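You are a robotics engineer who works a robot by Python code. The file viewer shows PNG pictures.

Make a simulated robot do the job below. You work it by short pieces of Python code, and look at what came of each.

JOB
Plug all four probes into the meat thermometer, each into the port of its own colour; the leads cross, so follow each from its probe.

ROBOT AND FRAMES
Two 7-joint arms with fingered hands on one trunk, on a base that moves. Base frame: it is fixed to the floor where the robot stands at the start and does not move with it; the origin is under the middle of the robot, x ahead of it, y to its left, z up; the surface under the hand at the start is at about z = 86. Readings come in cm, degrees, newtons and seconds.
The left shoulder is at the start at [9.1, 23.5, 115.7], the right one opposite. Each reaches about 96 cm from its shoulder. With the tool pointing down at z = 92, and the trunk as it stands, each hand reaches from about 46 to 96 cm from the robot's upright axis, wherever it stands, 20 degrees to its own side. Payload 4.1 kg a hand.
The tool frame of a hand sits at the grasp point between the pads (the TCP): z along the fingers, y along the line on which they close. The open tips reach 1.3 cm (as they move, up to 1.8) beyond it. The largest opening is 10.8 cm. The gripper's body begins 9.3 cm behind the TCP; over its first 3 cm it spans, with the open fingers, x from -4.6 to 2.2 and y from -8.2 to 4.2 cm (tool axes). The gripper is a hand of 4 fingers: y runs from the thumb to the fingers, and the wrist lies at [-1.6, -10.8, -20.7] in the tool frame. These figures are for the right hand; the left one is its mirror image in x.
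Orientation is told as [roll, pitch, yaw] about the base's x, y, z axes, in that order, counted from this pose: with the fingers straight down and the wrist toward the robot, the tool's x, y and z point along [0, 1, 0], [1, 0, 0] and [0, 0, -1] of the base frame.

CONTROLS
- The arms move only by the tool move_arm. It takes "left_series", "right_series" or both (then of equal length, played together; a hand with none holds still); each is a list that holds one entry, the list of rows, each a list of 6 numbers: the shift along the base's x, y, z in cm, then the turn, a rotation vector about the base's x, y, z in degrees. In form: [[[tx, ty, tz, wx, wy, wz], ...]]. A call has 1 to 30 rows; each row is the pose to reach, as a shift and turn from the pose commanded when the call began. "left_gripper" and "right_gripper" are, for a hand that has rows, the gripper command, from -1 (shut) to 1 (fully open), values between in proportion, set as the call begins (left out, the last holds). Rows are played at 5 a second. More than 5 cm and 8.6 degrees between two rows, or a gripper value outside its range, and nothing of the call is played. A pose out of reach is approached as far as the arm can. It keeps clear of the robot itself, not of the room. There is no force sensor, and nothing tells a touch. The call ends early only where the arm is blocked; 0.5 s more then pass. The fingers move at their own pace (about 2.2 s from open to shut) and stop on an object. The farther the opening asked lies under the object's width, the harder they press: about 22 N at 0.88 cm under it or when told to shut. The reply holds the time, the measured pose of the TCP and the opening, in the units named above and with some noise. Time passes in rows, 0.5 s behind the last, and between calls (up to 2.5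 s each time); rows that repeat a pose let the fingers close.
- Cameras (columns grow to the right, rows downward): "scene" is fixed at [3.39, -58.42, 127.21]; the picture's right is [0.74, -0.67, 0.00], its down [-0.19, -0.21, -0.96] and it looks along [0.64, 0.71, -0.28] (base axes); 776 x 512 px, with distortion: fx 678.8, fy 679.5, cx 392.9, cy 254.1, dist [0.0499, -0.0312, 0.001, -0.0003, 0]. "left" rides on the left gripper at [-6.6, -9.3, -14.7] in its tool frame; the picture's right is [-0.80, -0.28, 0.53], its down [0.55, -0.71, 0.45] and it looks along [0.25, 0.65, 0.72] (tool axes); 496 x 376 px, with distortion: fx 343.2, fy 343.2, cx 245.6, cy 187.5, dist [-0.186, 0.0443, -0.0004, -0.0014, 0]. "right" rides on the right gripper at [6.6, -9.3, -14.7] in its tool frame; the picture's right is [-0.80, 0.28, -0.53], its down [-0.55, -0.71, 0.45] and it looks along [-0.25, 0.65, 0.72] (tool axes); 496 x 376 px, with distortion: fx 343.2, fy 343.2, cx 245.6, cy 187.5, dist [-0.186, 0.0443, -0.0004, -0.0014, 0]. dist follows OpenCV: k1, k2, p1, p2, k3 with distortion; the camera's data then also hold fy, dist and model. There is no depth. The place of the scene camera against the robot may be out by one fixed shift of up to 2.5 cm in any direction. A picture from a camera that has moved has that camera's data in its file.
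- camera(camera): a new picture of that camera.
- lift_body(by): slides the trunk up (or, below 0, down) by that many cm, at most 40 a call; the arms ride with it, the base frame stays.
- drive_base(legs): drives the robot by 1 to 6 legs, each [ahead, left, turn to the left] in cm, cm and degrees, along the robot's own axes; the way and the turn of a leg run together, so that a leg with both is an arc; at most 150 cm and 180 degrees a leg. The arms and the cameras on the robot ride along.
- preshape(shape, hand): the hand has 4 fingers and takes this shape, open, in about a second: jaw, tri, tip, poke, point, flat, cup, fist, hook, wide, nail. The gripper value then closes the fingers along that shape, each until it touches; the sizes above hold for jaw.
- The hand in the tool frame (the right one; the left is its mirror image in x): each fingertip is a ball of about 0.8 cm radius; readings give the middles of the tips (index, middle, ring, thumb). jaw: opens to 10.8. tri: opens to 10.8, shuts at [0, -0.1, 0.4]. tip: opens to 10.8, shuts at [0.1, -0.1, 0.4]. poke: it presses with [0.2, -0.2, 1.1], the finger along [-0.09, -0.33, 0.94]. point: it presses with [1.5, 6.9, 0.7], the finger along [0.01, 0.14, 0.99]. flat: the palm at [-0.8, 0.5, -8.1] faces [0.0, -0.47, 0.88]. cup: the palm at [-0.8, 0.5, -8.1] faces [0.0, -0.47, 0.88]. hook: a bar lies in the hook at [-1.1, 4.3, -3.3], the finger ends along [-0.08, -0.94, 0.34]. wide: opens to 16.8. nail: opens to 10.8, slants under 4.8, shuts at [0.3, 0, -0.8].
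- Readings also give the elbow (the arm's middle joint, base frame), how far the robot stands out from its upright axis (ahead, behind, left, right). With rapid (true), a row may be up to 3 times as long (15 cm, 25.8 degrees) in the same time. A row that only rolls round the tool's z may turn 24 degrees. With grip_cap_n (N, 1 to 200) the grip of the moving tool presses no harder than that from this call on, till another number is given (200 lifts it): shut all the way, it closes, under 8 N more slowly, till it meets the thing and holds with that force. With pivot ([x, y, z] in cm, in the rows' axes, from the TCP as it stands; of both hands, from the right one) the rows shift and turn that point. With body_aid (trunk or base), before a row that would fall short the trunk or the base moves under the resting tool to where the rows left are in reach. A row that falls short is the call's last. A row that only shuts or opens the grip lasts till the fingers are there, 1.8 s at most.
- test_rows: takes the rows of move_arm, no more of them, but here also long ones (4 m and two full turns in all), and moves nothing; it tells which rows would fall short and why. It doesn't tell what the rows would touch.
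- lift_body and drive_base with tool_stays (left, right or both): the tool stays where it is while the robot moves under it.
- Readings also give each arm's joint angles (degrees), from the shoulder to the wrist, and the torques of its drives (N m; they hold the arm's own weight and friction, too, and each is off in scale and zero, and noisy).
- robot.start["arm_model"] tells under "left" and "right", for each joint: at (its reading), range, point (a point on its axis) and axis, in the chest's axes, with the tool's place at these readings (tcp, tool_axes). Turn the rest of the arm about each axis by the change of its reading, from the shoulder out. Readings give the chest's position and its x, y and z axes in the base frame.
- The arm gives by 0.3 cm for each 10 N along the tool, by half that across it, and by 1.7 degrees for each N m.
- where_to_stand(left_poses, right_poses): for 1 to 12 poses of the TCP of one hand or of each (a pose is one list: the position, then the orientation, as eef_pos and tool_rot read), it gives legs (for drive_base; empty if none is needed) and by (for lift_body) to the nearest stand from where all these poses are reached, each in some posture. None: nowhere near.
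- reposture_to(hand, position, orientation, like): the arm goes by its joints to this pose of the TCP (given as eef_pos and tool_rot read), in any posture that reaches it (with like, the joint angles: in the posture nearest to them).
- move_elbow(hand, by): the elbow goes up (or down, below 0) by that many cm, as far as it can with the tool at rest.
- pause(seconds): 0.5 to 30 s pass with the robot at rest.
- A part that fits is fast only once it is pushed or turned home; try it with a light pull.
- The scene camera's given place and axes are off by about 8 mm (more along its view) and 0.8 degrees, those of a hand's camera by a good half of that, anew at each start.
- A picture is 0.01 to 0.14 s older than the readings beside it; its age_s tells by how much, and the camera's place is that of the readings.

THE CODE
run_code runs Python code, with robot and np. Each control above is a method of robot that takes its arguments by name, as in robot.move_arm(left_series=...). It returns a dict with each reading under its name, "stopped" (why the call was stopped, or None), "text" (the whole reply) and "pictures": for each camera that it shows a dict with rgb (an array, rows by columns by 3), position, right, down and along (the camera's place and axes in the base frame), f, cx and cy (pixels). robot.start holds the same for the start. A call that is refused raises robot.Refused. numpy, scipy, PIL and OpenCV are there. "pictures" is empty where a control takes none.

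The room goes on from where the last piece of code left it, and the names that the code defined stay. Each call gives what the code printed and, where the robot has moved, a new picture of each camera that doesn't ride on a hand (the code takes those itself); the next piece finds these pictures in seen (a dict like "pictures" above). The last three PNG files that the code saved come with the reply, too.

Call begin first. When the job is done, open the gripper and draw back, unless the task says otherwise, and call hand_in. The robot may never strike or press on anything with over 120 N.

Request:
begin()

```text
The code runs in /workdir/runs/start0.
time_s: 0.0
left_eef_pos: [46.99, 31.03, 121.79]
left_tool_rot: [0.0, 0.1, 0.0]
left_gripper_width: 10.77
left_shape: jaw
left_fingertips: [[-0.88, 6.17, 0.43], [0.99, 6.2, 0.42], [2.79, 6.16, -0.03], [0.68, -6.12, 0.16]]
left_joint angles: [70.7, 84.5, -17.4, 113.4, -89.8, 105.1, -134.8]
left_joint torques: [12.38, 8.69, 6.99, -2.96, 0.15, -0.76, -0.03]
left_elbow: [24.78, 57.48, 123.73]
right_eef_pos: [50.94, -13.56, 117.57]
right_tool_rot: [0.0, 0.1, 0.0]
right_gripper_width: 10.77
right_shape: jaw
right_fingertips: [[0.85, 6.11, 0.46], [-1.01, 6.22, 0.37], [-2.79, 6.19, 0.04], [-0.68, -6.11, 0.25]]
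right_joint angles: [95.6, 64.1, -49.5, 114.5, -97.1, 100.5, -110.4]
right_joint torques: [18.93, 4.94, 6.52, -2.33, -0.16, -0.48, 0.01]
right_elbow: [36.8, -47.12, 128.92]
trunk travel left (down, up): [-65.0, 29.0]
robot x, y, heading: [0.15, 0.04, 0.1]
stands out: [59.3, 28.9, 65.5, 54.4]
chest position: [0.36, 0.06, 114.25]
chest axes: [[1.0, 0.0, -0.0035], [0.0, 1.0, -0.0007], [0.0035, 0.0007, 1.0]]
at 0 s; pictures: scene
```

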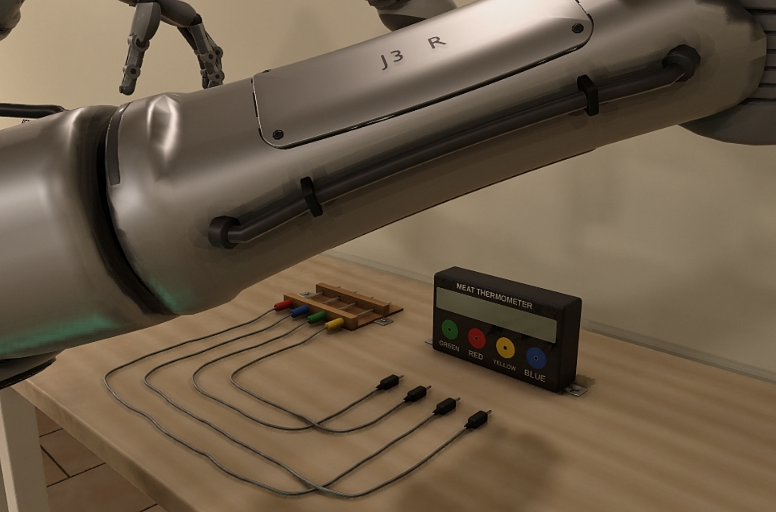

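```python
from PIL import Image
import cv2, json
print(robot.start.keys())
print(robot.start['arm_model'])
def save(p,name,scale=2):
    im=Image.fromarray(np.asarray(p['rgb']).astype(np.uint8))
    im=im.resize((im.width*scale,im.height*scale),Image.LANCZOS)
    im.save(name)
for c in ['left','right','scene']:
    r=robot.camera(camera=c)
    p=r['pictures'][c]
    print({k:v for k,v in p.items() if k!='rgb'})
    save(p,c+'.png')
print(r['text'])
```

```text
dict_keys(['stopped', 'text', 'time_s', 'left_eef_pos', 'left_tool_rot', 'left_gripper_width', 'left_shape', 'left_fingertips', 'left_joint angles', 'left_joint torques', 'left_elbow', 'right_eef_pos', 'right_tool_rot', 'right_gripper_width', 'right_shape', 'right_fingertips', 'right_joint angles', 'right_joint torques', 'right_elbow', 'trunk travel left (down, up)', 'robot x, y, heading', 'stands out', 'chest position', 'chest axes', 'pictures', 'arm_model'])
{'left': {'at': [70.67, 84.47, -17.44, 113.38, -89.79, 105.1, -134.75], 'range': [[-66.0, 170.0], [-23.0, 147.0], [-147.0, 147.0], [2.0, 144.0], [-164.0, 164.0], [-115.0, 115.0], [-172.0, 172.0]], 'point': [[6.6, 16.49, 0.06], [8.64, 23.41, 1.47], [12.82, 33.97, 3.22], [24.39, 57.49, 9.64], [30.2, 52.47, 17.54], [35.11, 32.48, 28.62], [38.44, 32.48, 24.25]], 'axis': [[0.001, -0.9551, -0.2962], [0.3278, -0.2795, 0.9025], [-0.3638, -0.9189, -0.1524], [0.7335, -0.1818, -0.6549], [-0.3825, 0.686, -0.6189], [0.5644, 0.7038, 0.4313], [-0.6066, -0.0007, 0.795]], 'slides': [False, False, False, False, False, False, False], 'tcp': [46.05, 30.88, 7.99], 'tool_axes': [[-0.0002, 1.0, 0.0008], [1.0, 0.0002, 0.006], [0.006, 0.0008, -1.0]]}, 'right': {'at': [95.6, 64.1, -49.51, 114.54, -97.13, 100.54, -110.39], 'range': [[-66.0, 170.0], [-23.0, 147.0], [-147.0, 147.0], [2.0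, 144.0], [-164.0, 164.0], [-115.0, 115.0], [-172.0, 172.0]], 'point': [[6.6, -16.65, 0.04], [8.75, -23.3, 2.33], [16.55, -31.09, 5.56], [36.28, -47.05, 14.74], [40.58, -38.34, 19.96], [39.34, -15.39, 24.21], [42.68, -15.39, 19.84]], 'axis': [[-0.001, -0.9555, 0.2949], [0.101, -0.2934, -0.9506], [0.6788, -0.6782, 0.2815], [-0.549, -0.2143, 0.8079], [0.1616, 0.9211, 0.3541], [-0.7456, 0.3491, -0.5677], [0.6061, 0.0009, -0.7954]], 'slides': [False, False, False, False, False, False, False], 'tcp': [50.28, -13.75, 3.58], 'tool_axes': [[0.0, 1.0, 0.0011], [1.0, 0.0, 0.0053], [0.0053, 0.0011, -1.0]]}}
{'position': array([ 37.7 ,  24.46, 136.8 ]), 'right': array([-0.2843, -0.7977, -0.532 ]), 'down': array([-0.7061,  0.5495, -0.4467]), 'along': array([ 0.6486,  0.2486, -0.7194]), 'f': 343.2, 'cx': 245.6, 'cy': 187.5, 'fy': 343.2, 'dist': array([-0.186 ,  0.0443, -0.0004, -0.0014,  0.    ]), 'model': 'radial', 'age_s': 0.051}
{'position': array([ 41.84,  -7.06, 132.3 ]), 'right': array([ 0.2833, -0.7974,  0.5328]), 'down': array([-0.7061, -0.5494, -0.4468]), 'along': array([ 0.649 , -0.2496, -0.7187]), 'f': 343.2, 'cx': 245.6, 'cy': 187.5, 'fy': 343.2, 'dist': array([-0.186 ,  0.0443, -0.0004, -0.0014,  0.    ]), 'model': 'radial', 'age_s': 0.051}
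{'position': array([  3.39, -58.42, 127.21]), 'right': array([ 0.7436, -0.6686,  0.    ]), 'down': array([-0.1892, -0.2104, -0.9591]), 'along': array([ 0.6413,  0.7132, -0.283 ]), 'f': 678.8, 'cx': 392.9, 'cy': 254.1, 'fy': 679.5, 'dist': array([ 0.0499, -0.0312,  0.001 , -0.0003,  0.    ]), 'model': 'radial', 'age_s': 0.042}
taken
at 0 s; pictures: left.png, right.png, scene.png
```

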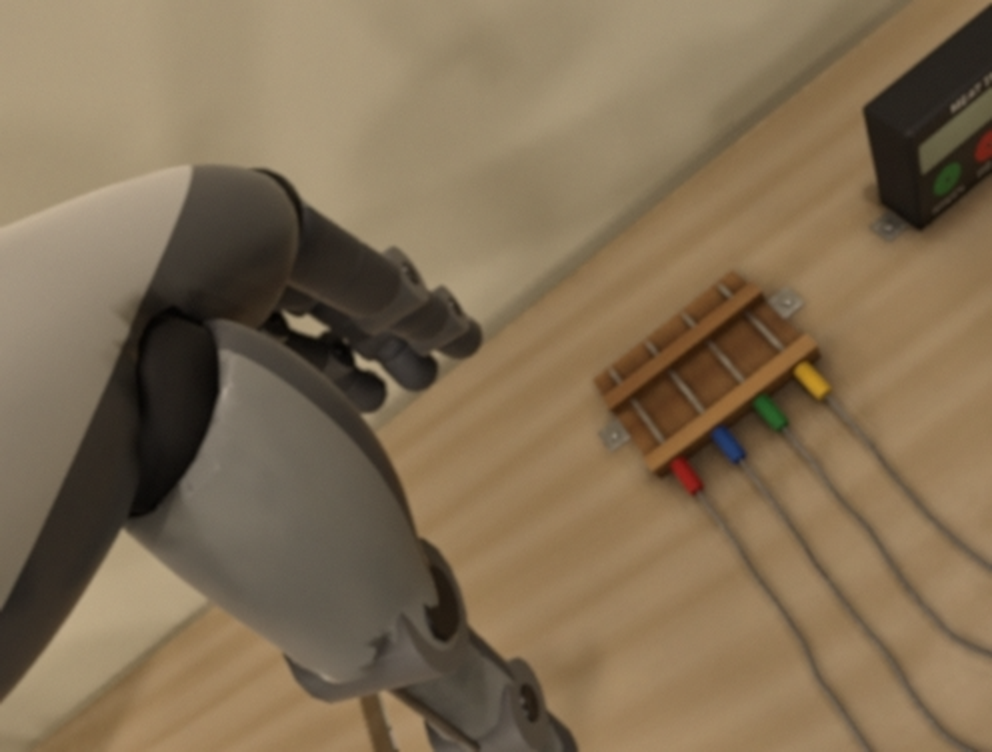

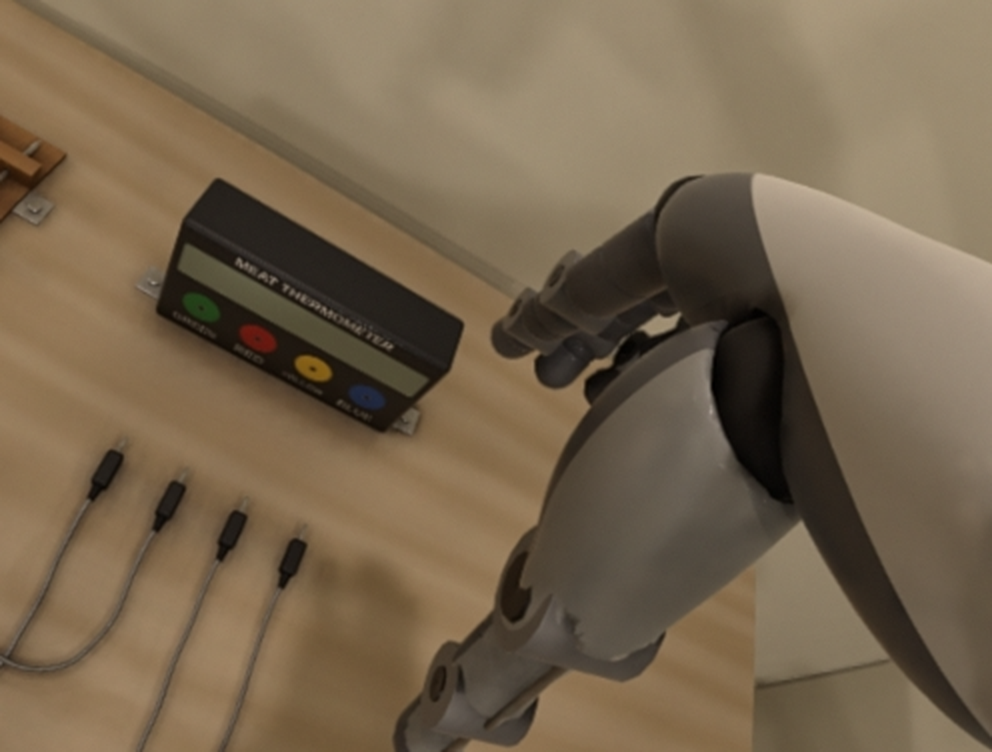

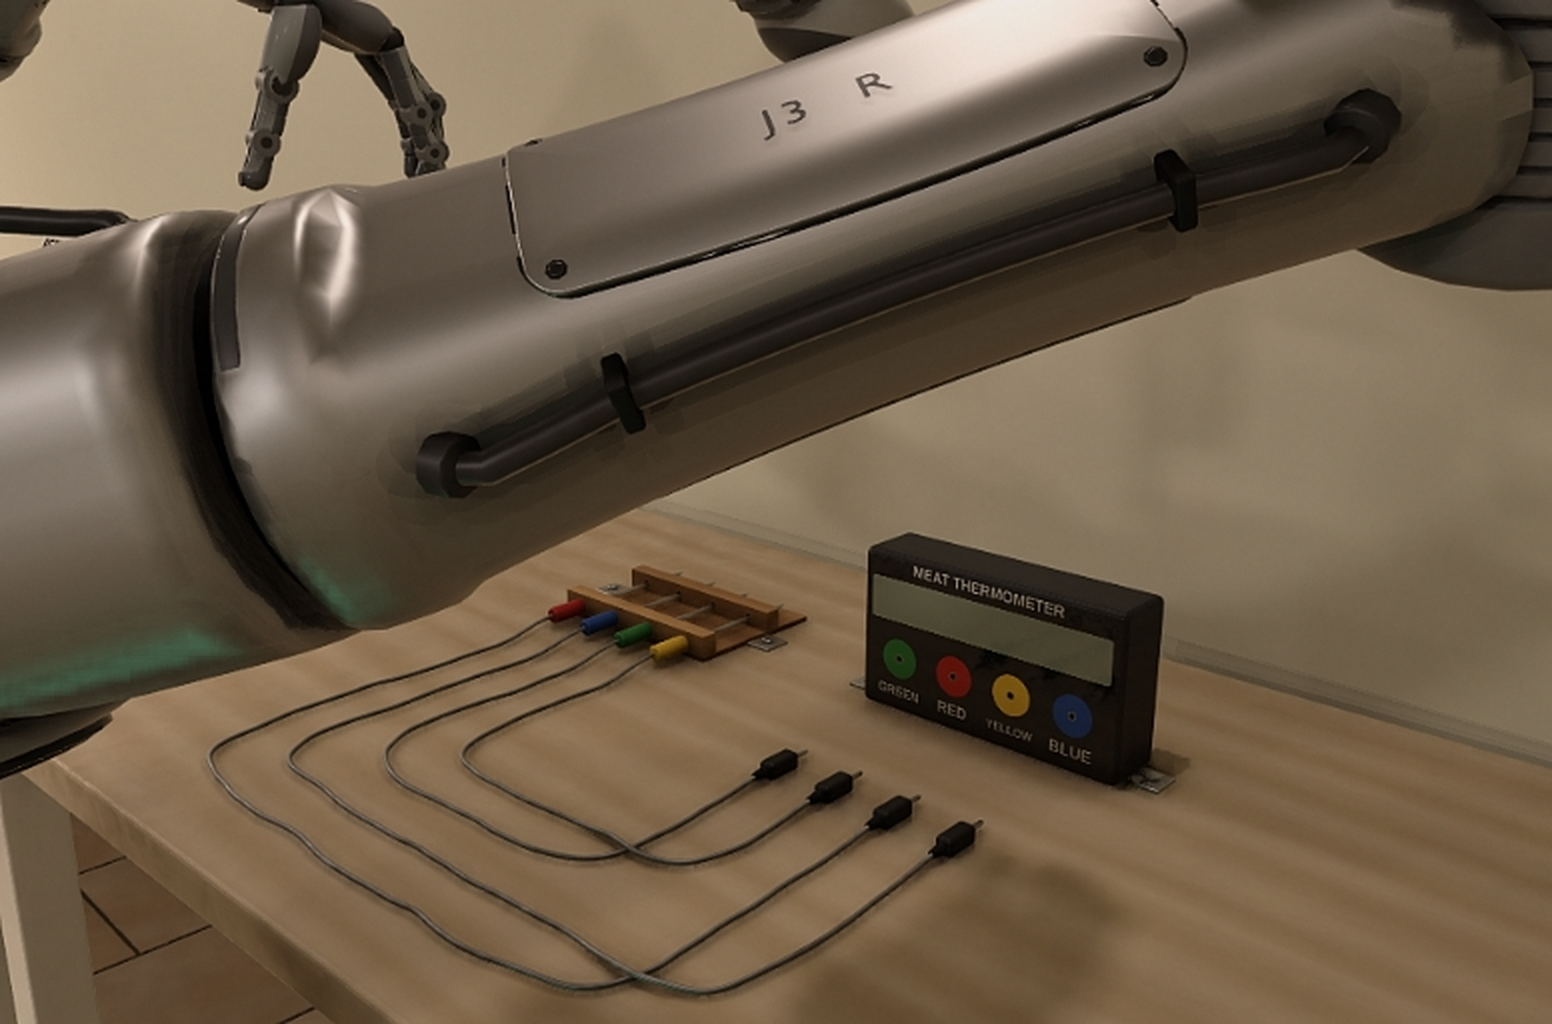

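```python
def crop(p,box,name,scale=6):
    im=Image.fromarray(np.asarray(p['rgb']).astype(np.uint8)).crop(box)
    im=im.resize((im.width*scale,im.height*scale),Image.BICUBIC)
    im.save(name)
P0={c:robot.camera(camera=c)['pictures'][c] for c in ['left','right','scene']}
crop(P0['scene'],(220,390,420,512),'a.png',7)
crop(P0['scene'],(360,255,600,440),'b.png',6)
crop(P0['right'],(0,80,250,376),'c.png',4)
```

```text
at 0 s; pictures: a.png, b.png, c.png
```

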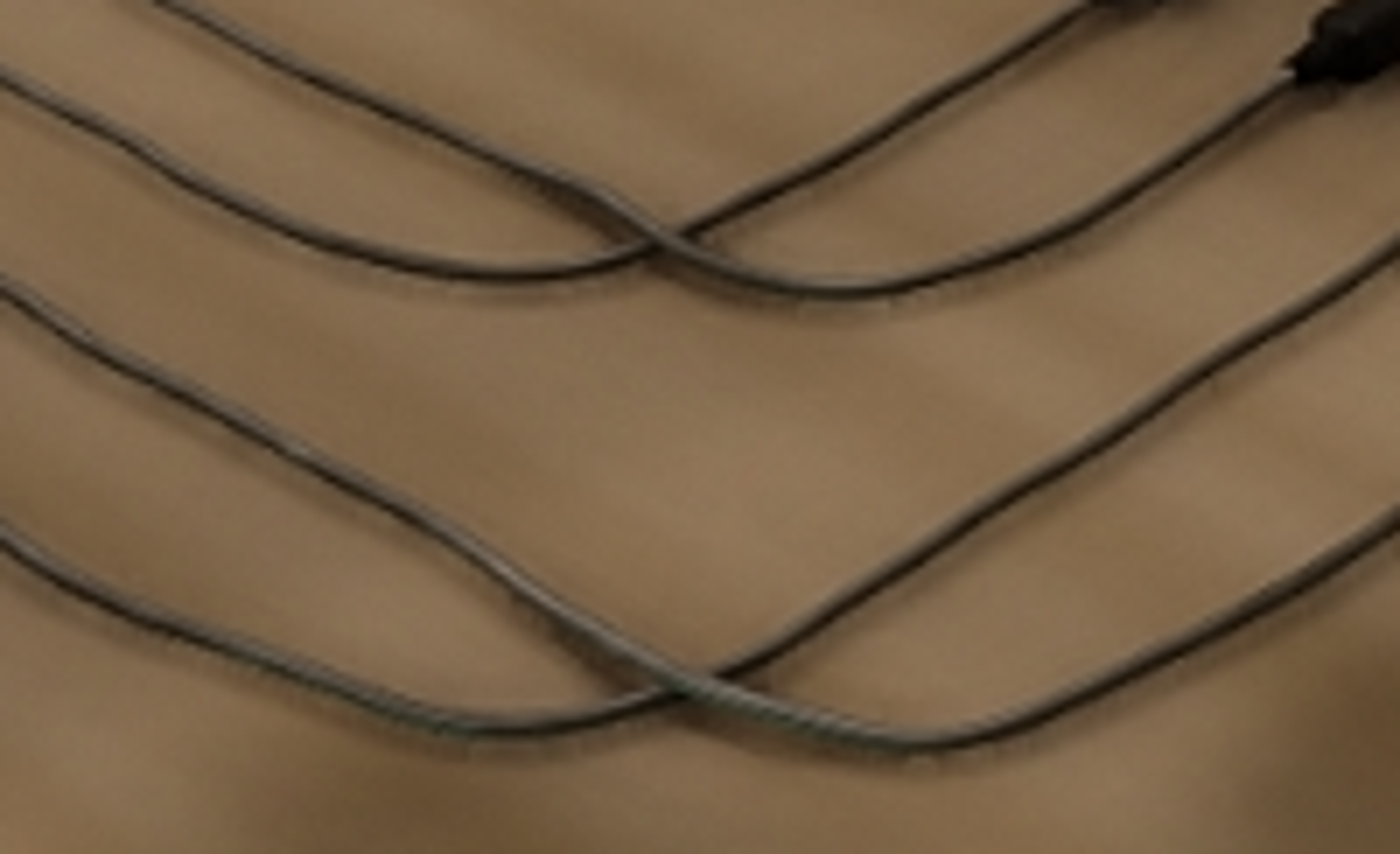

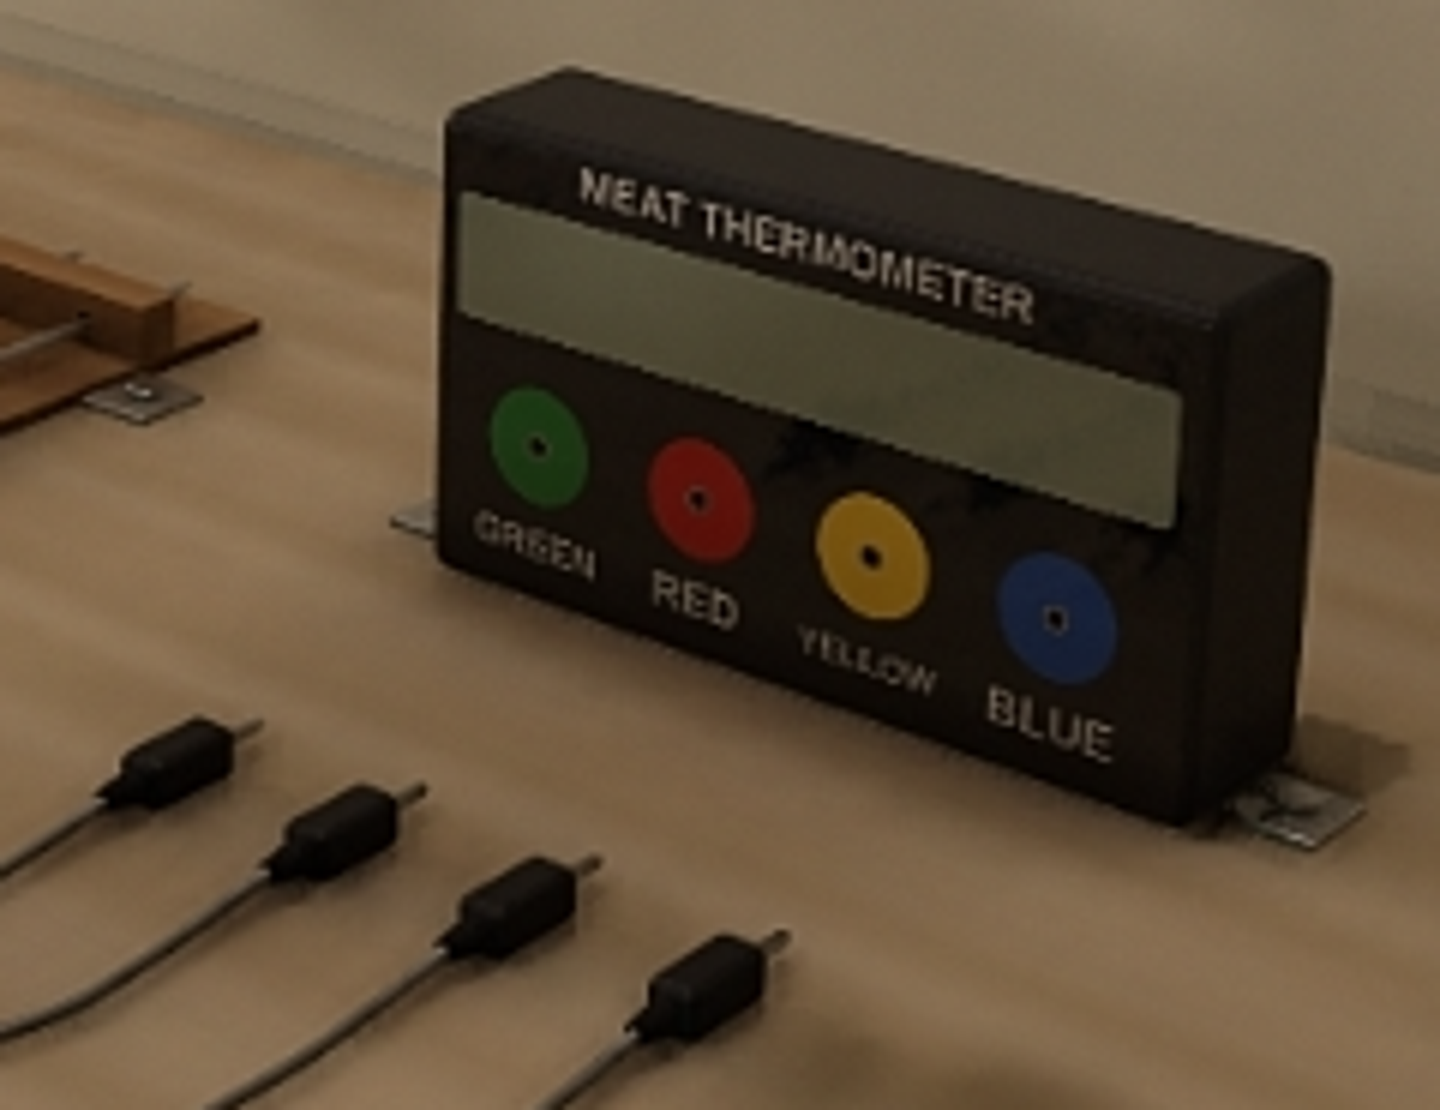

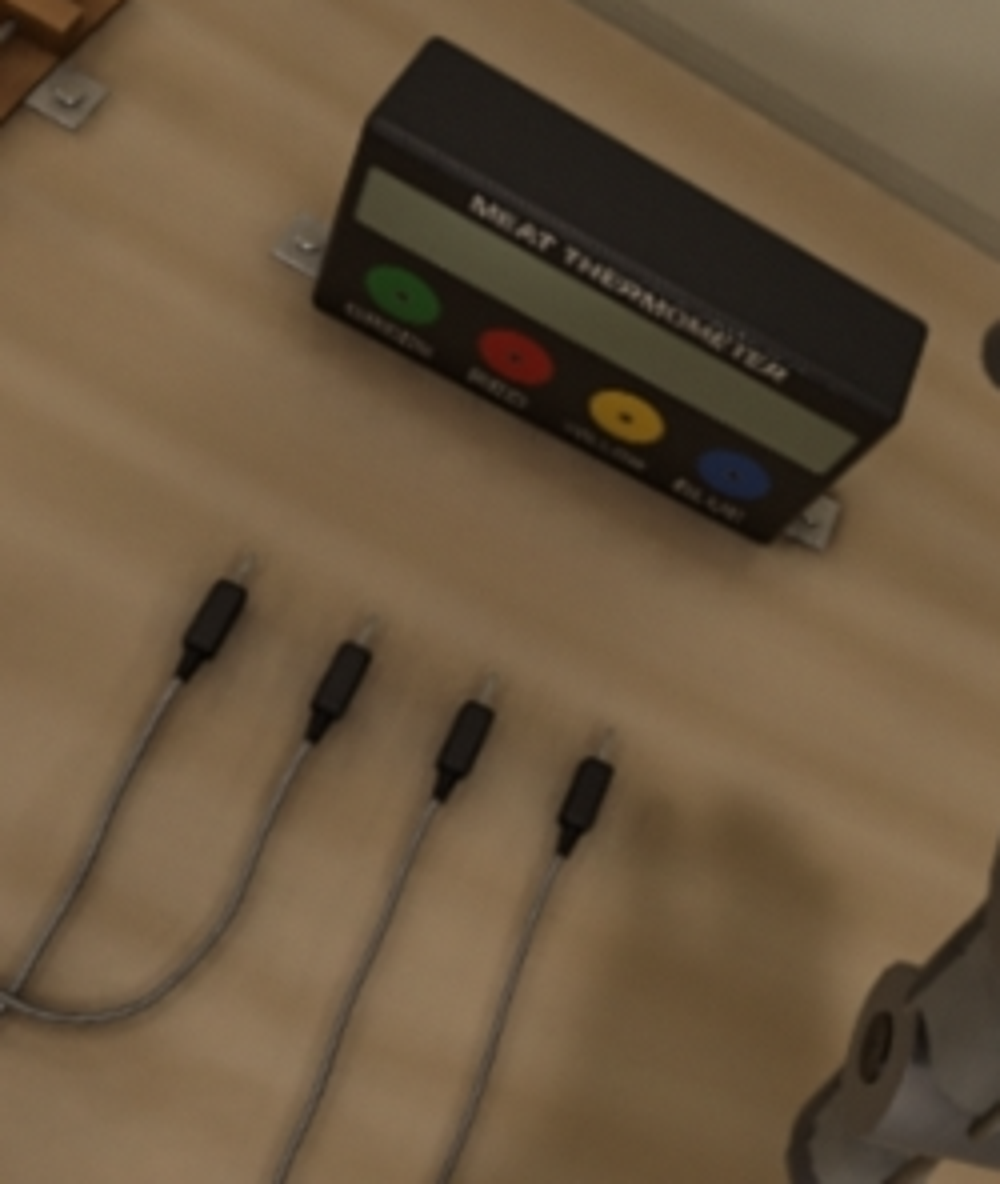

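```python
from scipy.spatial.transform import Rotation as Rot
from scipy.optimize import least_squares
def K(p): return np.array([[p['f'],0,p['cx']],[0,p.get('fy',p['f']),p['cy']],[0,0,1.]])
def Rc(p): return np.array([p['right'],p['down'],p['along']],float).T
def ray(p,uv):
    n=cv2.undistortPointsIter(np.array([[uv]],float),K(p),np.array(p['dist'],float),None,None,(3,100,1e-9))[0,0]
    d=Rc(p)@np.array([n[0],n[1],1.]); return np.array(p['position'],float),d/np.linalg.norm(d)
def proj(p,X):
    X=np.atleast_2d(np.array(X,float)); Xc=(X-np.array(p['position']))@Rc(p)
    return cv2.projectPoints(Xc,np.zeros(3),np.zeros(3),K(p),np.array(p['dist'],float))[0][:,0]
def tri(obs):
    A=np.zeros((3,3));b=np.zeros(3)
    rs=[ray(p,uv) for p,uv in obs]
    for o,d in rs:
        M=np.eye(3)-np.outer(d,d);A+=M;b+=M@o
    X=np.linalg.solve(A,b)
    return X,[np.linalg.norm(np.cross(X-o,d)) for o,d in rs]
def onz(p,uv,z):
    o,d=ray(p,uv);return o+d*(z-o[2])/d[2]
S=lambda x,y:(360+(x+.5)/6-.5,255+(y+.5)/6-.5)
Rr=lambda x,y:((x+.5)/4-.5,80+(y+.5)/4-.5)
np.set_printoptions(precision=2,suppress=True,linewidth=160)
for n,s,r in [('g',(538,446),(402,294)),('r',(698,498),(515,357)),('y',(871,556),(626,417)),('b',(1055,619),(733,474)),
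  ('tip1',(262,722),(250,555)),('tip2',(425,787),(373,618)),('tip3',(600,860),(493,677)),('tip4',(790,935),(611,733)),
  ('tail1',(103,800),(183,677)),('tail2',(270,867),(313,740)),('tail3',(445,945),(440,798)),('tail4',(635,1028),(563,854)),
  ('botL',(440,562),(315,302)),('botR',(1185,828),(770,543)),('topbackR',(1330,262),(927,325)),('topbackL',(570,68),(436,38))]:
    X,e=tri([(P0['scene'],S(*s)),(P0['right'],Rr(*r))]);print(n,X,np.array(e))
```

```text
g [68.03  0.54 91.17] [0.95 0.95]
r [68.47 -3.84 91.19] [0.9 0.9]
y [69.02 -8.21 91.1 ] [0.84 0.84]
b [ 69.61 -12.56  90.98] [0.81 0.81]
tip1 [58.77 -0.26 87.46] [0.98 0.98]
tip2 [59.2  -4.72 87.52] [0.93 0.93]
tip3 [59.69 -9.12 87.46] [0.88 0.88]
tip4 [ 60.18 -13.58  87.48] [0.82 0.82]
tail1 [54.08 -0.73 87.4 ] [1.16 1.16]
tail2 [54.56 -5.18 87.52] [1.07 1.07]
tail3 [55.06 -9.54 87.47] [1.03 1.03]
tail4 [ 55.53 -13.94  87.45] [0.96 0.96]
botL [68.14  3.53 87.24] [1.08 1.08]
botR [ 70.36 -15.63  87.17] [0.9 0.9]
topbackR [ 74.43 -15.06  98.35] [0.56 0.56]
topbackL [71.8   3.55 98.77] [0.79 0.79]
at 0 s; pictures: none, as the robot has not moved
```

```python
R0=np.array([[0,1,0],[1,0,0],[0,0,-1.]]).T
def rpy2R(rpy): return Rot.from_euler('xyz',rpy,degrees=True).as_matrix()@R0
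def R2rpy(R): return Rot.from_matrix(R@R0.T).as_euler('xyz',degrees=True)
def RA(tilt,yaw,hand='right',roll=0):
    t=np.radians(tilt)
    z=np.array([np.sin(t),0,-np.cos(t)]); y=np.array([0,-1.,0]) if hand=='right' else np.array([0,1.,0]); x=np.cross(y,z)
    return Rot.from_euler('z',yaw,degrees=True).as_matrix()@Rot.from_euler('x',roll,degrees=True).as_matrix()@np.array([x,y,z]).T
for tilt in [0,20,35,50]:
  for hand in ['right','left']:
    R=RA(tilt,7,hand); rpy=R2rpy(R).round(1).tolist()
    poses=[[57,-1,87]+rpy,[58,-14,87]+rpy,[67,0.5,91]+rpy,[68,-13,91]+rpy]
    r=robot.where_to_stand(**{hand+'_poses':poses})
    print(tilt,hand,rpy,r['text'][:300])
for sh in ['tip','nail','tri']:
    r=robot.preshape(shape=sh,hand='right')
    print(sh,r['right_fingertips'],r['right_gripper_width'])
    save(robot.camera(camera='right')['pictures']['right'],sh+'.png')
```

```text
0 right [0.0, 0.0, -83.0] legs: [[7.5, 0.0, 0.0]]
by: 0.0
0 left [0.0, 0.0, 97.0] legs: [[15.0, -15.0, 0.0]]
by: 0.0
20 right [20.0, 0.0, -83.0] legs: []
by: 0.0
20 left [-20.0, 0.0, 97.0] legs: [[7.5, -15.0, 0.0]]
by: 0.0
35 right [35.0, 0.0, -83.0] legs: []
by: 0.0
35 left [-35.0, 0.0, 97.0] legs: [[7.5, -7.5, 0.0]]
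by: 0.0
50 right [50.0, 0.0, -83.0] legs: []
by: 0.0
50 left [-50.0, 0.0, 97.0] legs: [[7.5, -7.5, 0.0]]
by: 0.0
tip [[0.05, 6.11, 0.31], [-1.03, -0.43, -4.58], [-2.86, -0.77, -5.71], [-0.68, -6.11, 0.25]] 9.98
nail [[0.05, 6.11, 0.31], [-1.03, -0.43, -5.11], [-2.66, -0.81, -5.87], [-0.68, -6.11, 0.25]] 9.98
tri [[0.89, 5.86, 0.46], [-1.05, 5.5, 0.4], [-2.66, -0.81, -5.87], [-0.68, -6.11, 0.25]] 10.21
at 4 s; pictures: scene, tip.png, nail.png, tri.png
```

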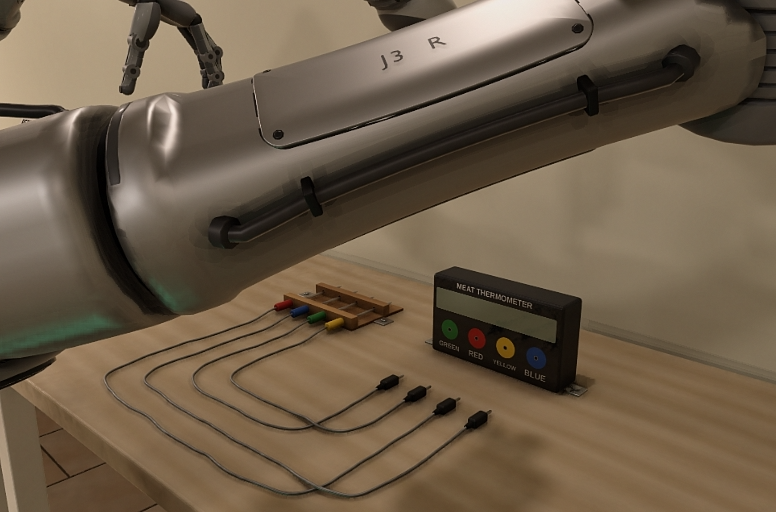

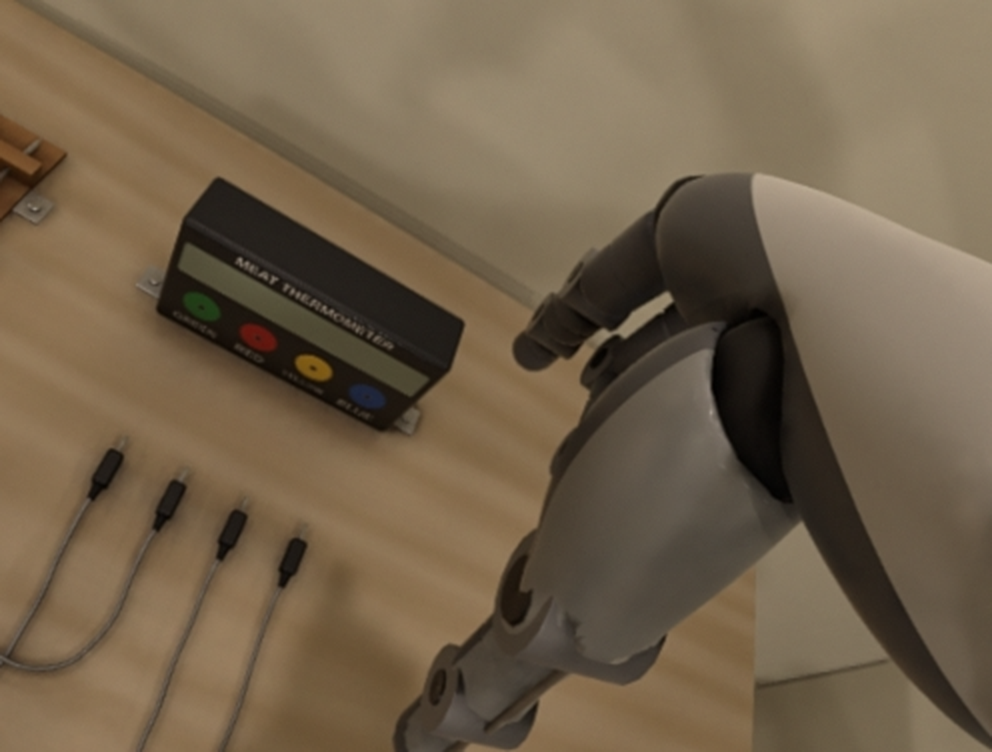

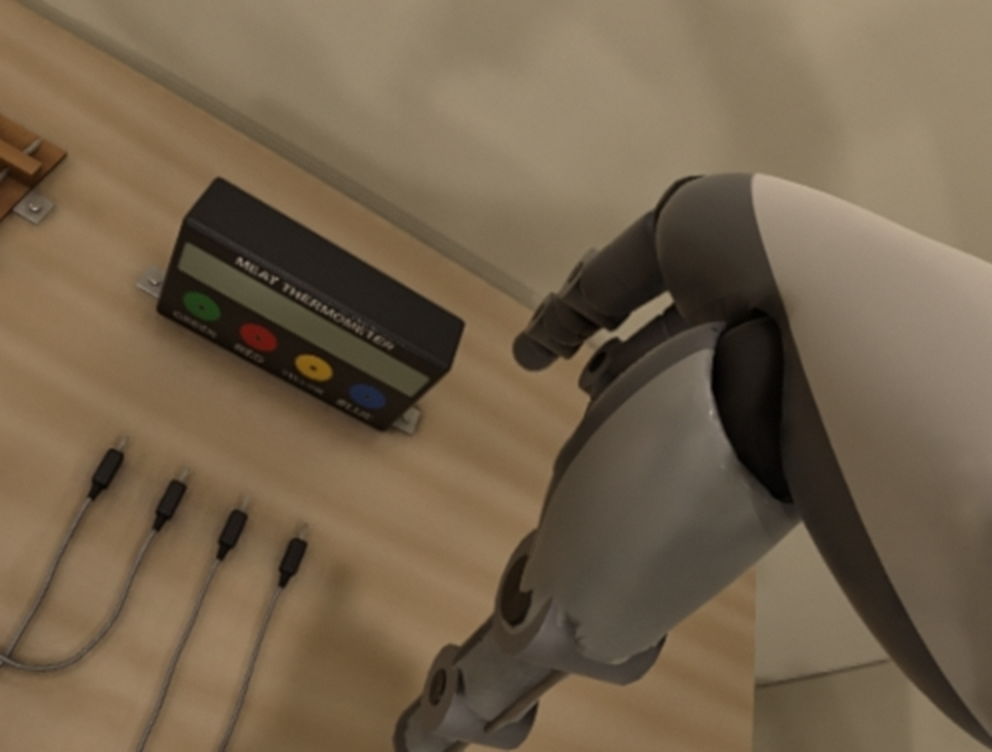

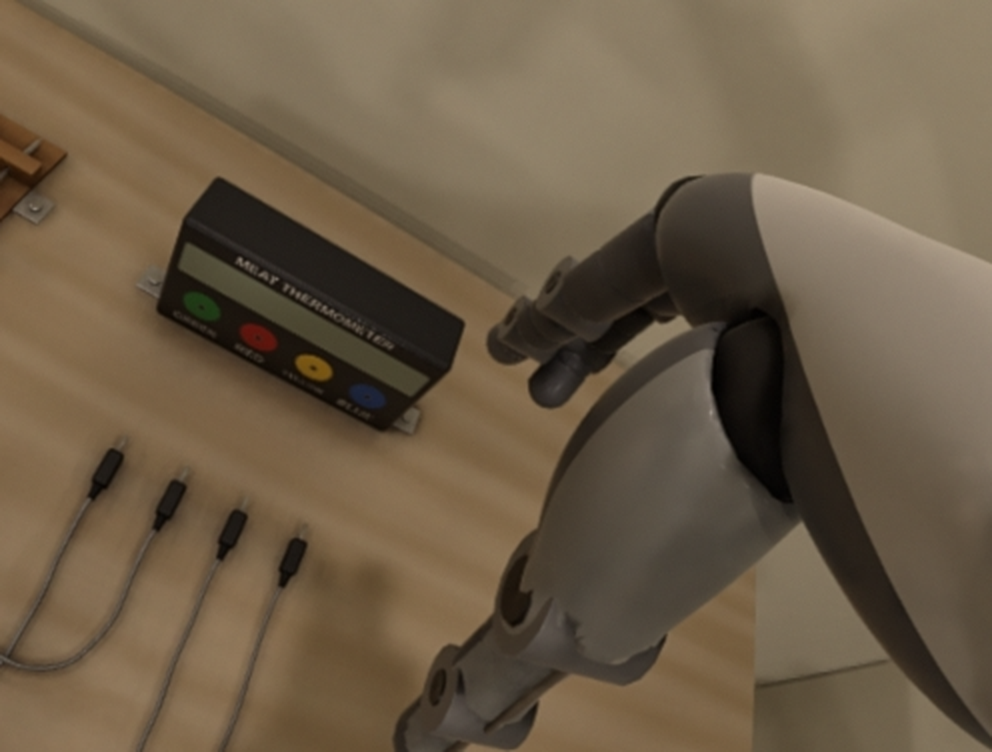

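```python
last=r
def grip(hand,g,n=3,**kw):
    global last
    last=robot.move_arm(**{hand+'_series':[[[0]*6]*n],hand+'_gripper':g},**kw)
    return last
ims=[]
for sh in ['tip','nail']:
    r=robot.preshape(shape=sh,hand='right')
    for g in [0,-0.3,-0.5,-0.7,-0.8,-1]:
        r=grip('right',g)
        print(sh,g,r['right_fingertips'],r['right_gripper_width'],r['right_eef_pos'],r['right_tool_rot'])
        if g in(-0.5,-0.8): ims.append(robot.camera(camera='right')['pictures']['right']['rgb'])
Image.fromarray(np.vstack([np.hstack(ims[:2]),np.hstack(ims[2:])]).astype(np.uint8)).resize((496*3,376*3),Image.LANCZOS).save('a.png')
print(r['text'])
print(robot.camera(camera='right').keys())
```

```text
tip 0 [[0.01, 3.52, 0.42], [-0.98, -0.36, -5.03], [-2.66, -0.81, -5.87], [-0.31, -3.55, 0.3]] 5.56 [50.97, -13.77, 117.63] [0.0, 0.1, 0.0]
tip -0.3 [[0.0, 2.55, 0.4], [-1.0, -0.4, -5.0], [-2.66, -0.81, -5.87], [-0.25, -2.76, 0.27]] 3.88 [50.99, -13.76, 117.62] [-0.1, 0.2, 0.0]
tip -0.5 [[-0.09, 2.07, 0.44], [-0.91, -0.4, -5.04], [-2.63, -0.67, -5.89], [-0.09, -2.23, 0.35]] 2.65 [50.99, -13.77, 117.62] [-0.1, 0.2, 0.0]
tip -0.7 [[0.06, 1.46, 0.37], [-0.87, -0.45, -4.98], [-2.63, -0.67, -5.89], [0.0, -1.58, 0.26]] 1.58 [50.99, -13.76, 117.62] [-0.1, 0.2, 0.0]
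tip -0.8 [[0.09, 1.29, 0.38], [-0.88, -0.38, -5.1], [-2.65, -0.68, -6.03], [0.01, -1.27, 0.27]] 1.31 [50.99, -13.76, 117.62] [-0.1, 0.2, 0.0]
tip -1 [[0.23, 0.49, 0.55], [-0.95, -0.34, -5.78], [-2.7, -0.74, -6.61], [0.23, -0.49, 0.31]] 0.02 [50.99, -13.77, 117.62] [-0.1, 0.2, 0.0]
nail 0 [[0.0, 3.4, -0.48], [-0.91, -0.34, -5.1], [-2.67, -0.8, -6.04], [-0.18, -3.52, -0.57]] 5.33 [50.99, -13.76, 117.62] [-0.1, 0.2, 0.0]
nail -0.3 [[0.08, 2.6, -0.86], [-0.91, -0.34, -5.1], [-2.73, -0.69, -6.04], [-0.05, -2.75, -0.84]] 3.84 [50.99, -13.76, 117.62] [-0.1, 0.2, 0.0]
nail -0.5 [[0.03, 2.15, -0.71], [-0.91, -0.34, -5.1], [-2.72, -0.84, -6.03], [0.05, -2.2, -0.88]] 2.58 [50.99, -13.76, 117.62] [-0.1, 0.2, 0.0]
nail -0.7 [[0.16, 1.5, -0.67], [-0.91, -0.34, -5.1], [-2.72, -0.84, -6.03], [0.11, -1.7, -0.87]] 1.55 [50.99, -13.76, 117.62] [-0.1, 0.2, 0.0]
nail -0.8 [[0.15, 1.35, -0.81], [-0.95, -0.41, -5.12], [-2.73, -0.73, -5.92], [0.09, -1.3, -0.91]] 1.03 [50.99, -13.76, 117.62] [-0.1, 0.2, 0.0]
nail -1 [[0.37, 0.58, -0.84], [-1.01, -0.43, -5.73], [-2.77, -0.72, -6.6], [0.24, -0.36, -0.9]] 0.0 [50.99, -13.77, 117.62] [-0.1, 0.2, 0.0]
time_s: 24.4
left_eef_pos: [46.98, 31.04, 121.8]
left_tool_rot: [-0.1, 0.1, 0.0]
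left_gripper_width: 10.77
left_shape: jaw
left_fingertips: [[-0.88, 6.17, 0.43], [0.99, 6.2, 0.42], [2.79, 6.16, -0.03], [0.68, -6.12, 0.16]]
left_joint angles: [70.7, 84.5, -17.4, 113.3, -89.7, 105.1, -134.8]
left_joint torques: [12.59, 9.39, 6.85, -2.16, 0.03, -0.77, -0.01]
left_elbow: [24.78, 57.48, 123.73]
right_eef_pos: [50.99, -13.77, 117.62]
right_tool_rot: [-0.1, 0.2, 0.0]
right_gripper_width: 0.0
right_shape: nail
right_fingertips: [[0.37, 0.58, -0.84], [-1.01, -0.43, -5.73], [-2.77, -0.72, -6.6], [0.24, -0.36, -0.9]]
right_joint angles: [95.7, 64.2, -49.4, 114.7, -96.9, 100.7, -110.3]
right_joint torques: [18.76, 4.98, 6.51, -2.19, -0.16, -0.47, -0.01]
right_elbow: [36.7, -46.92, 128.81]
right joints allow a turn about the tool's z of: [320.0, -50.0]
trunk travel left (down, up): [-65.0, 29.0]
robot x, y, heading: [0.15, 0.04, 0.1]
stands out: [56.0, 28.9, 65.5, 54.4]
chest position: [0.36, 0.06, 114.25]
chest axes: [[1.0, 0.0, -0.0035], [0.0, 1.0, -0.0007], [0.0035, 0.0007, 1.0]]
dict_keys(['stopped', 'text', 'taken', 'pictures'])
at 24 s; pictures: scene, a.png
```

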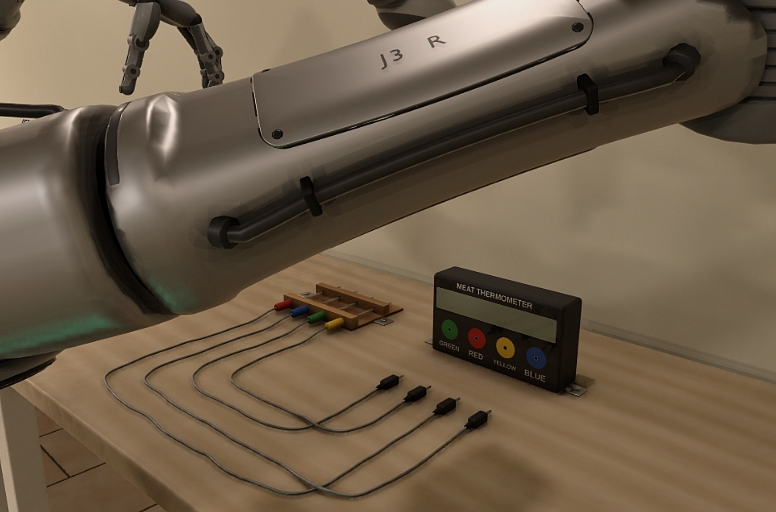

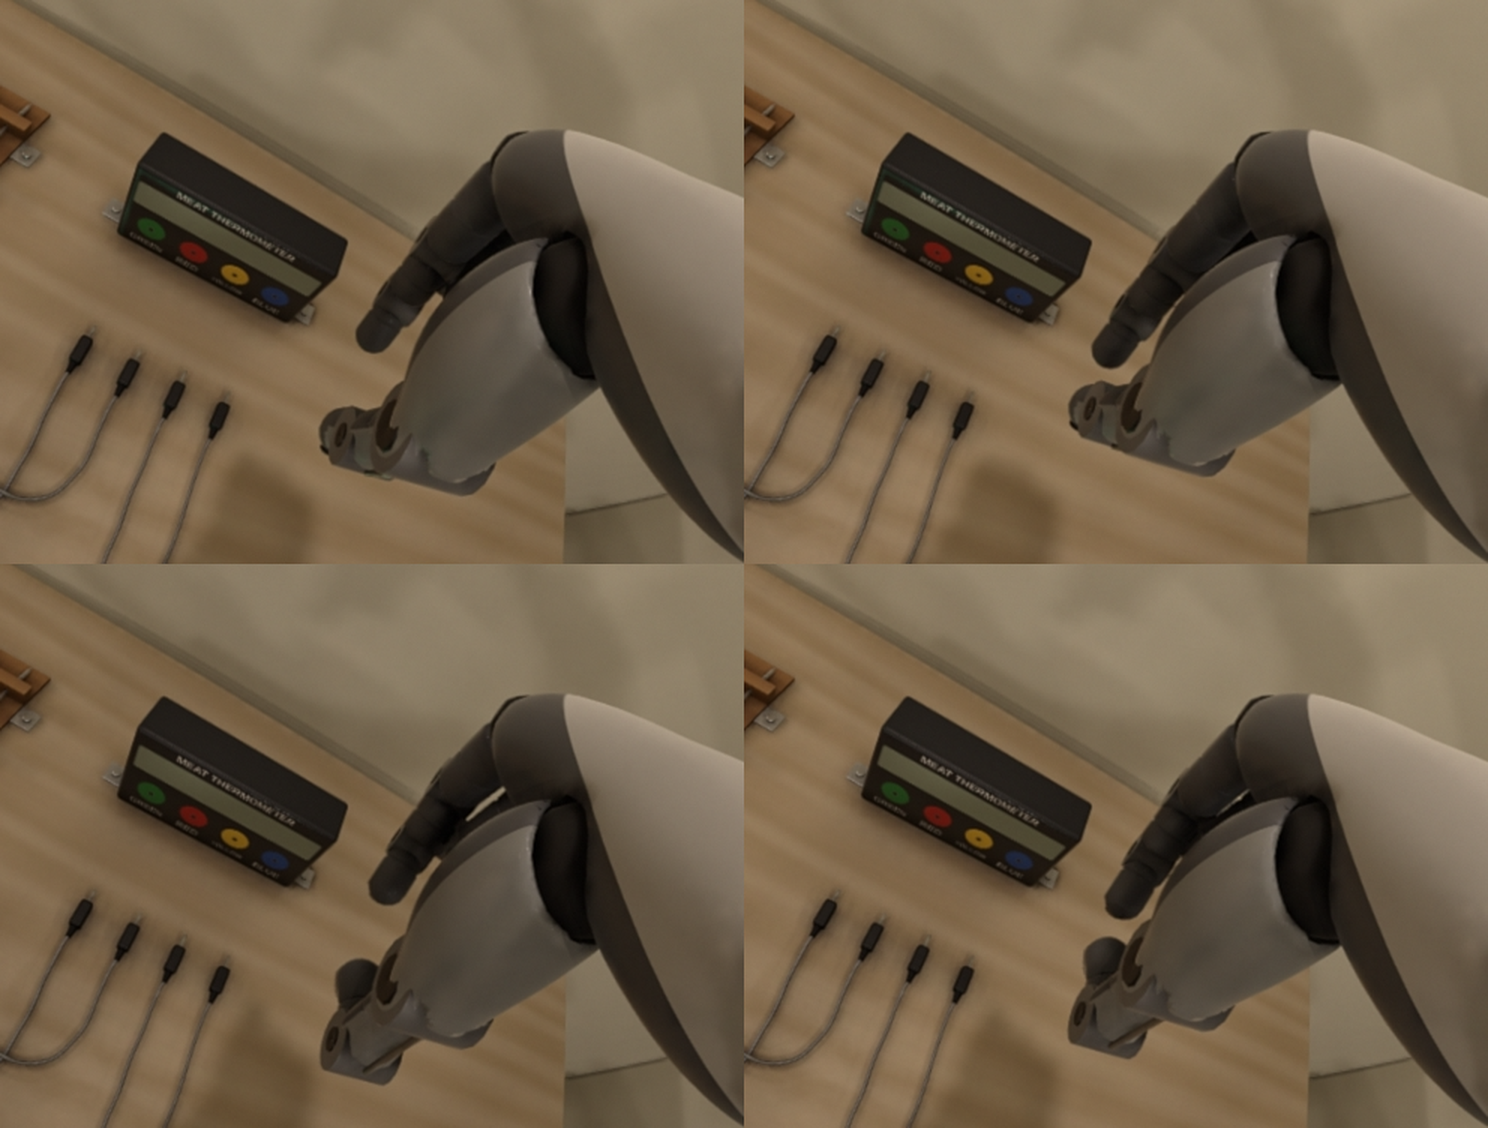

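```python
def pose(hand,r=None):
    r=r or last
    return np.array(r[hand+'_eef_pos'],float),rpy2R(r[hand+'_tool_rot'])
CMD={h:pose(h) for h in ['left','right']}
def mkrows(hand,pos,R,step=2.5,rstep=5.,hold=0):
    p0,Rr0=CMD[hand]
    d=np.array(pos,float)-p0; w=Rot.from_matrix(R@Rr0.T).as_rotvec(degrees=True)
    n=int(max(1,np.ceil(np.linalg.norm(d)/step),np.ceil(np.linalg.norm(w)/rstep)))
    return [list(d*k/n)+list(w*k/n) for k in range(1,n+1)]+[list(d)+list(w)]*hold
def goto(hand,pos,R=None,step=2.5,rstep=5.,hold=1,g=None,quiet=False,**kw):
    global last
    if R is None: R=CMD[hand][1]
    while True:
        rows=mkrows(hand,pos,R,step,rstep,hold)
        full=len(rows)<=30; rows=rows[:30]
        a={hand+'_series':[[[float(x) for x in q] for q in rows]]}
        if g is not None: a[hand+'_gripper']=g
        last=robot.move_arm(**a,**kw)
        p0,Rr0=CMD[hand]; q=np.array(rows[-1])
        CMD[hand]=(p0+q[:3],Rot.from_rotvec(q[3:],degrees=True).as_matrix()@Rr0)
        p,Rm=pose(hand)
        if last['stopped']:
            print('STOPPED',last['stopped'],p); CMD[hand]=(p,Rm); return last
        if full: break
    if not quiet: print(hand,'at',p,'err',p-CMD[hand][0],Rot.from_matrix(Rm@CMD[hand][1].T).as_rotvec(degrees=True),'w',last[hand+'_gripper_width'],'q',last[hand+'_joint angles'])
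    return last
def test(hand,pos,R):
    rows=mkrows(hand,pos,R,5,8)
    return robot.test_rows(**{hand+'_series':[[[float(x) for x in q] for q in rows]]})['text']
def snap(c):
    p=robot.camera(camera=c)['pictures'][c]
    if c!='scene': p['tcp']=pose(c)
    p['cam']=c
    return p
last=robot.preshape(shape='tip',hand='right')
VR=[snap('right')]
print(test('right',[58,-10,108],RA(35,7)))
```

```text
every row is in reach
right fingertips at the last pose, as now bent (base frame): [[58.9, -15.6, 107.7], [54.3, -9.9, 111.6], [52.3, -9.8, 111.3], [56.9, -4.1, 107.3]]
at 25 s; pictures: scene
```

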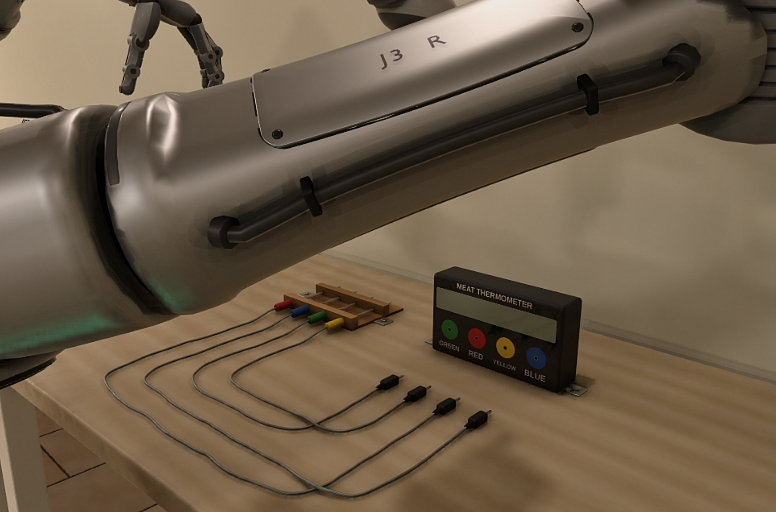

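```python
goto('right',[56,-16,106],rpy2R([0,0,-10]),g=-0.4,hold=2); VR.append(snap('right'))
goto('right',[58,-12,104],rpy2R([15,0,-45]),hold=2); VR.append(snap('right'))
goto('right',[60,-10,103],RA(35,7),hold=2); VR.append(snap('right'))
def sheet(ps,name,cols=2,scale=1.5):
    ims=[np.asarray(p['rgb']).astype(np.uint8) for p in ps]
    while len(ims)%cols: ims.append(np.zeros_like(ims[0]))
    A=np.vstack([np.hstack(ims[i:i+cols]) for i in range(0,len(ims),cols)])
    Image.fromarray(A).resize((int(A.shape[1]*scale),int(A.shape[0]*scale)),Image.LANCZOS).save(name)
sheet(VR,'a.png'); print(last['text'])
```

```text
right at [ 56.12 -15.78 105.97] err [ 0.12  0.22 -0.03] [ 0.05 -0.31 -0.1 ] w 2.99 q [85.1, 62.8, -56.7, 116.8, -111.4, 95.8, -101.1]
right at [ 58.19 -11.95 103.75] err [ 0.19  0.05 -0.25] [-0.07 -0.35 -0.1 ] w 3.02 q [93.1, 54.4, -69.1, 114.3, -114.0, 102.4, -54.9]
right at [ 59.97 -10.02 103.2 ] err [-0.03 -0.02  0.2 ] [ 0.04 -0.3  -0.3 ] w 3.02 q [113.0, 40.2, -98.0, 107.2, -105.0, 100.4, 0.7]
time_s: 32.0
left_eef_pos: [46.98, 31.03, 121.81]
left_tool_rot: [-0.1, 0.1, 0.0]
left_gripper_width: 10.77
left_shape: jaw
left_fingertips: [[-0.88, 6.17, 0.43], [0.99, 6.2, 0.42], [2.79, 6.16, -0.03], [0.68, -6.12, 0.16]]
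left_joint angles: [70.7, 84.4, -17.5, 113.5, -89.7, 105.2, -134.6]
left_joint torques: [11.73, 9.41, 7.51, -2.3, 0.05, -0.78, -0.13]
left_elbow: [24.76, 57.67, 123.88]
right_eef_pos: [59.97, -10.02, 103.2]
right_tool_rot: [35.3, 0.0, -83.3]
right_gripper_width: 3.02
right_shape: tip
right_fingertips: [[0.03, 2.4, 0.57], [-0.88, -0.42, -5.04], [-2.72, -0.79, -5.92], [-0.2, -2.4, 0.38]]
right_joint angles: [113.0, 40.2, -98.0, 107.2, -105.0, 100.4, 0.7]
right_joint torques: [21.99, 6.92, 6.45, -1.6, -0.12, 0.62, -0.07]
right_elbow: [42.96, -30.62, 133.85]
right joints allow a turn about the tool's z of: [190.0, -220.0]
trunk travel left (down, up): [-65.0, 29.0]
robot x, y, heading: [0.15, 0.04, 0.1]
stands out: [61.7, 28.9, 65.6, 37.3]
chest position: [0.34, 0.29, 114.4]
chest axes: [[1.0, 0.0, -0.0038], [0.0, 1.0, -0.0012], [0.0038, 0.0012, 1.0]]
at 32 s; pictures: scene, a.png
```

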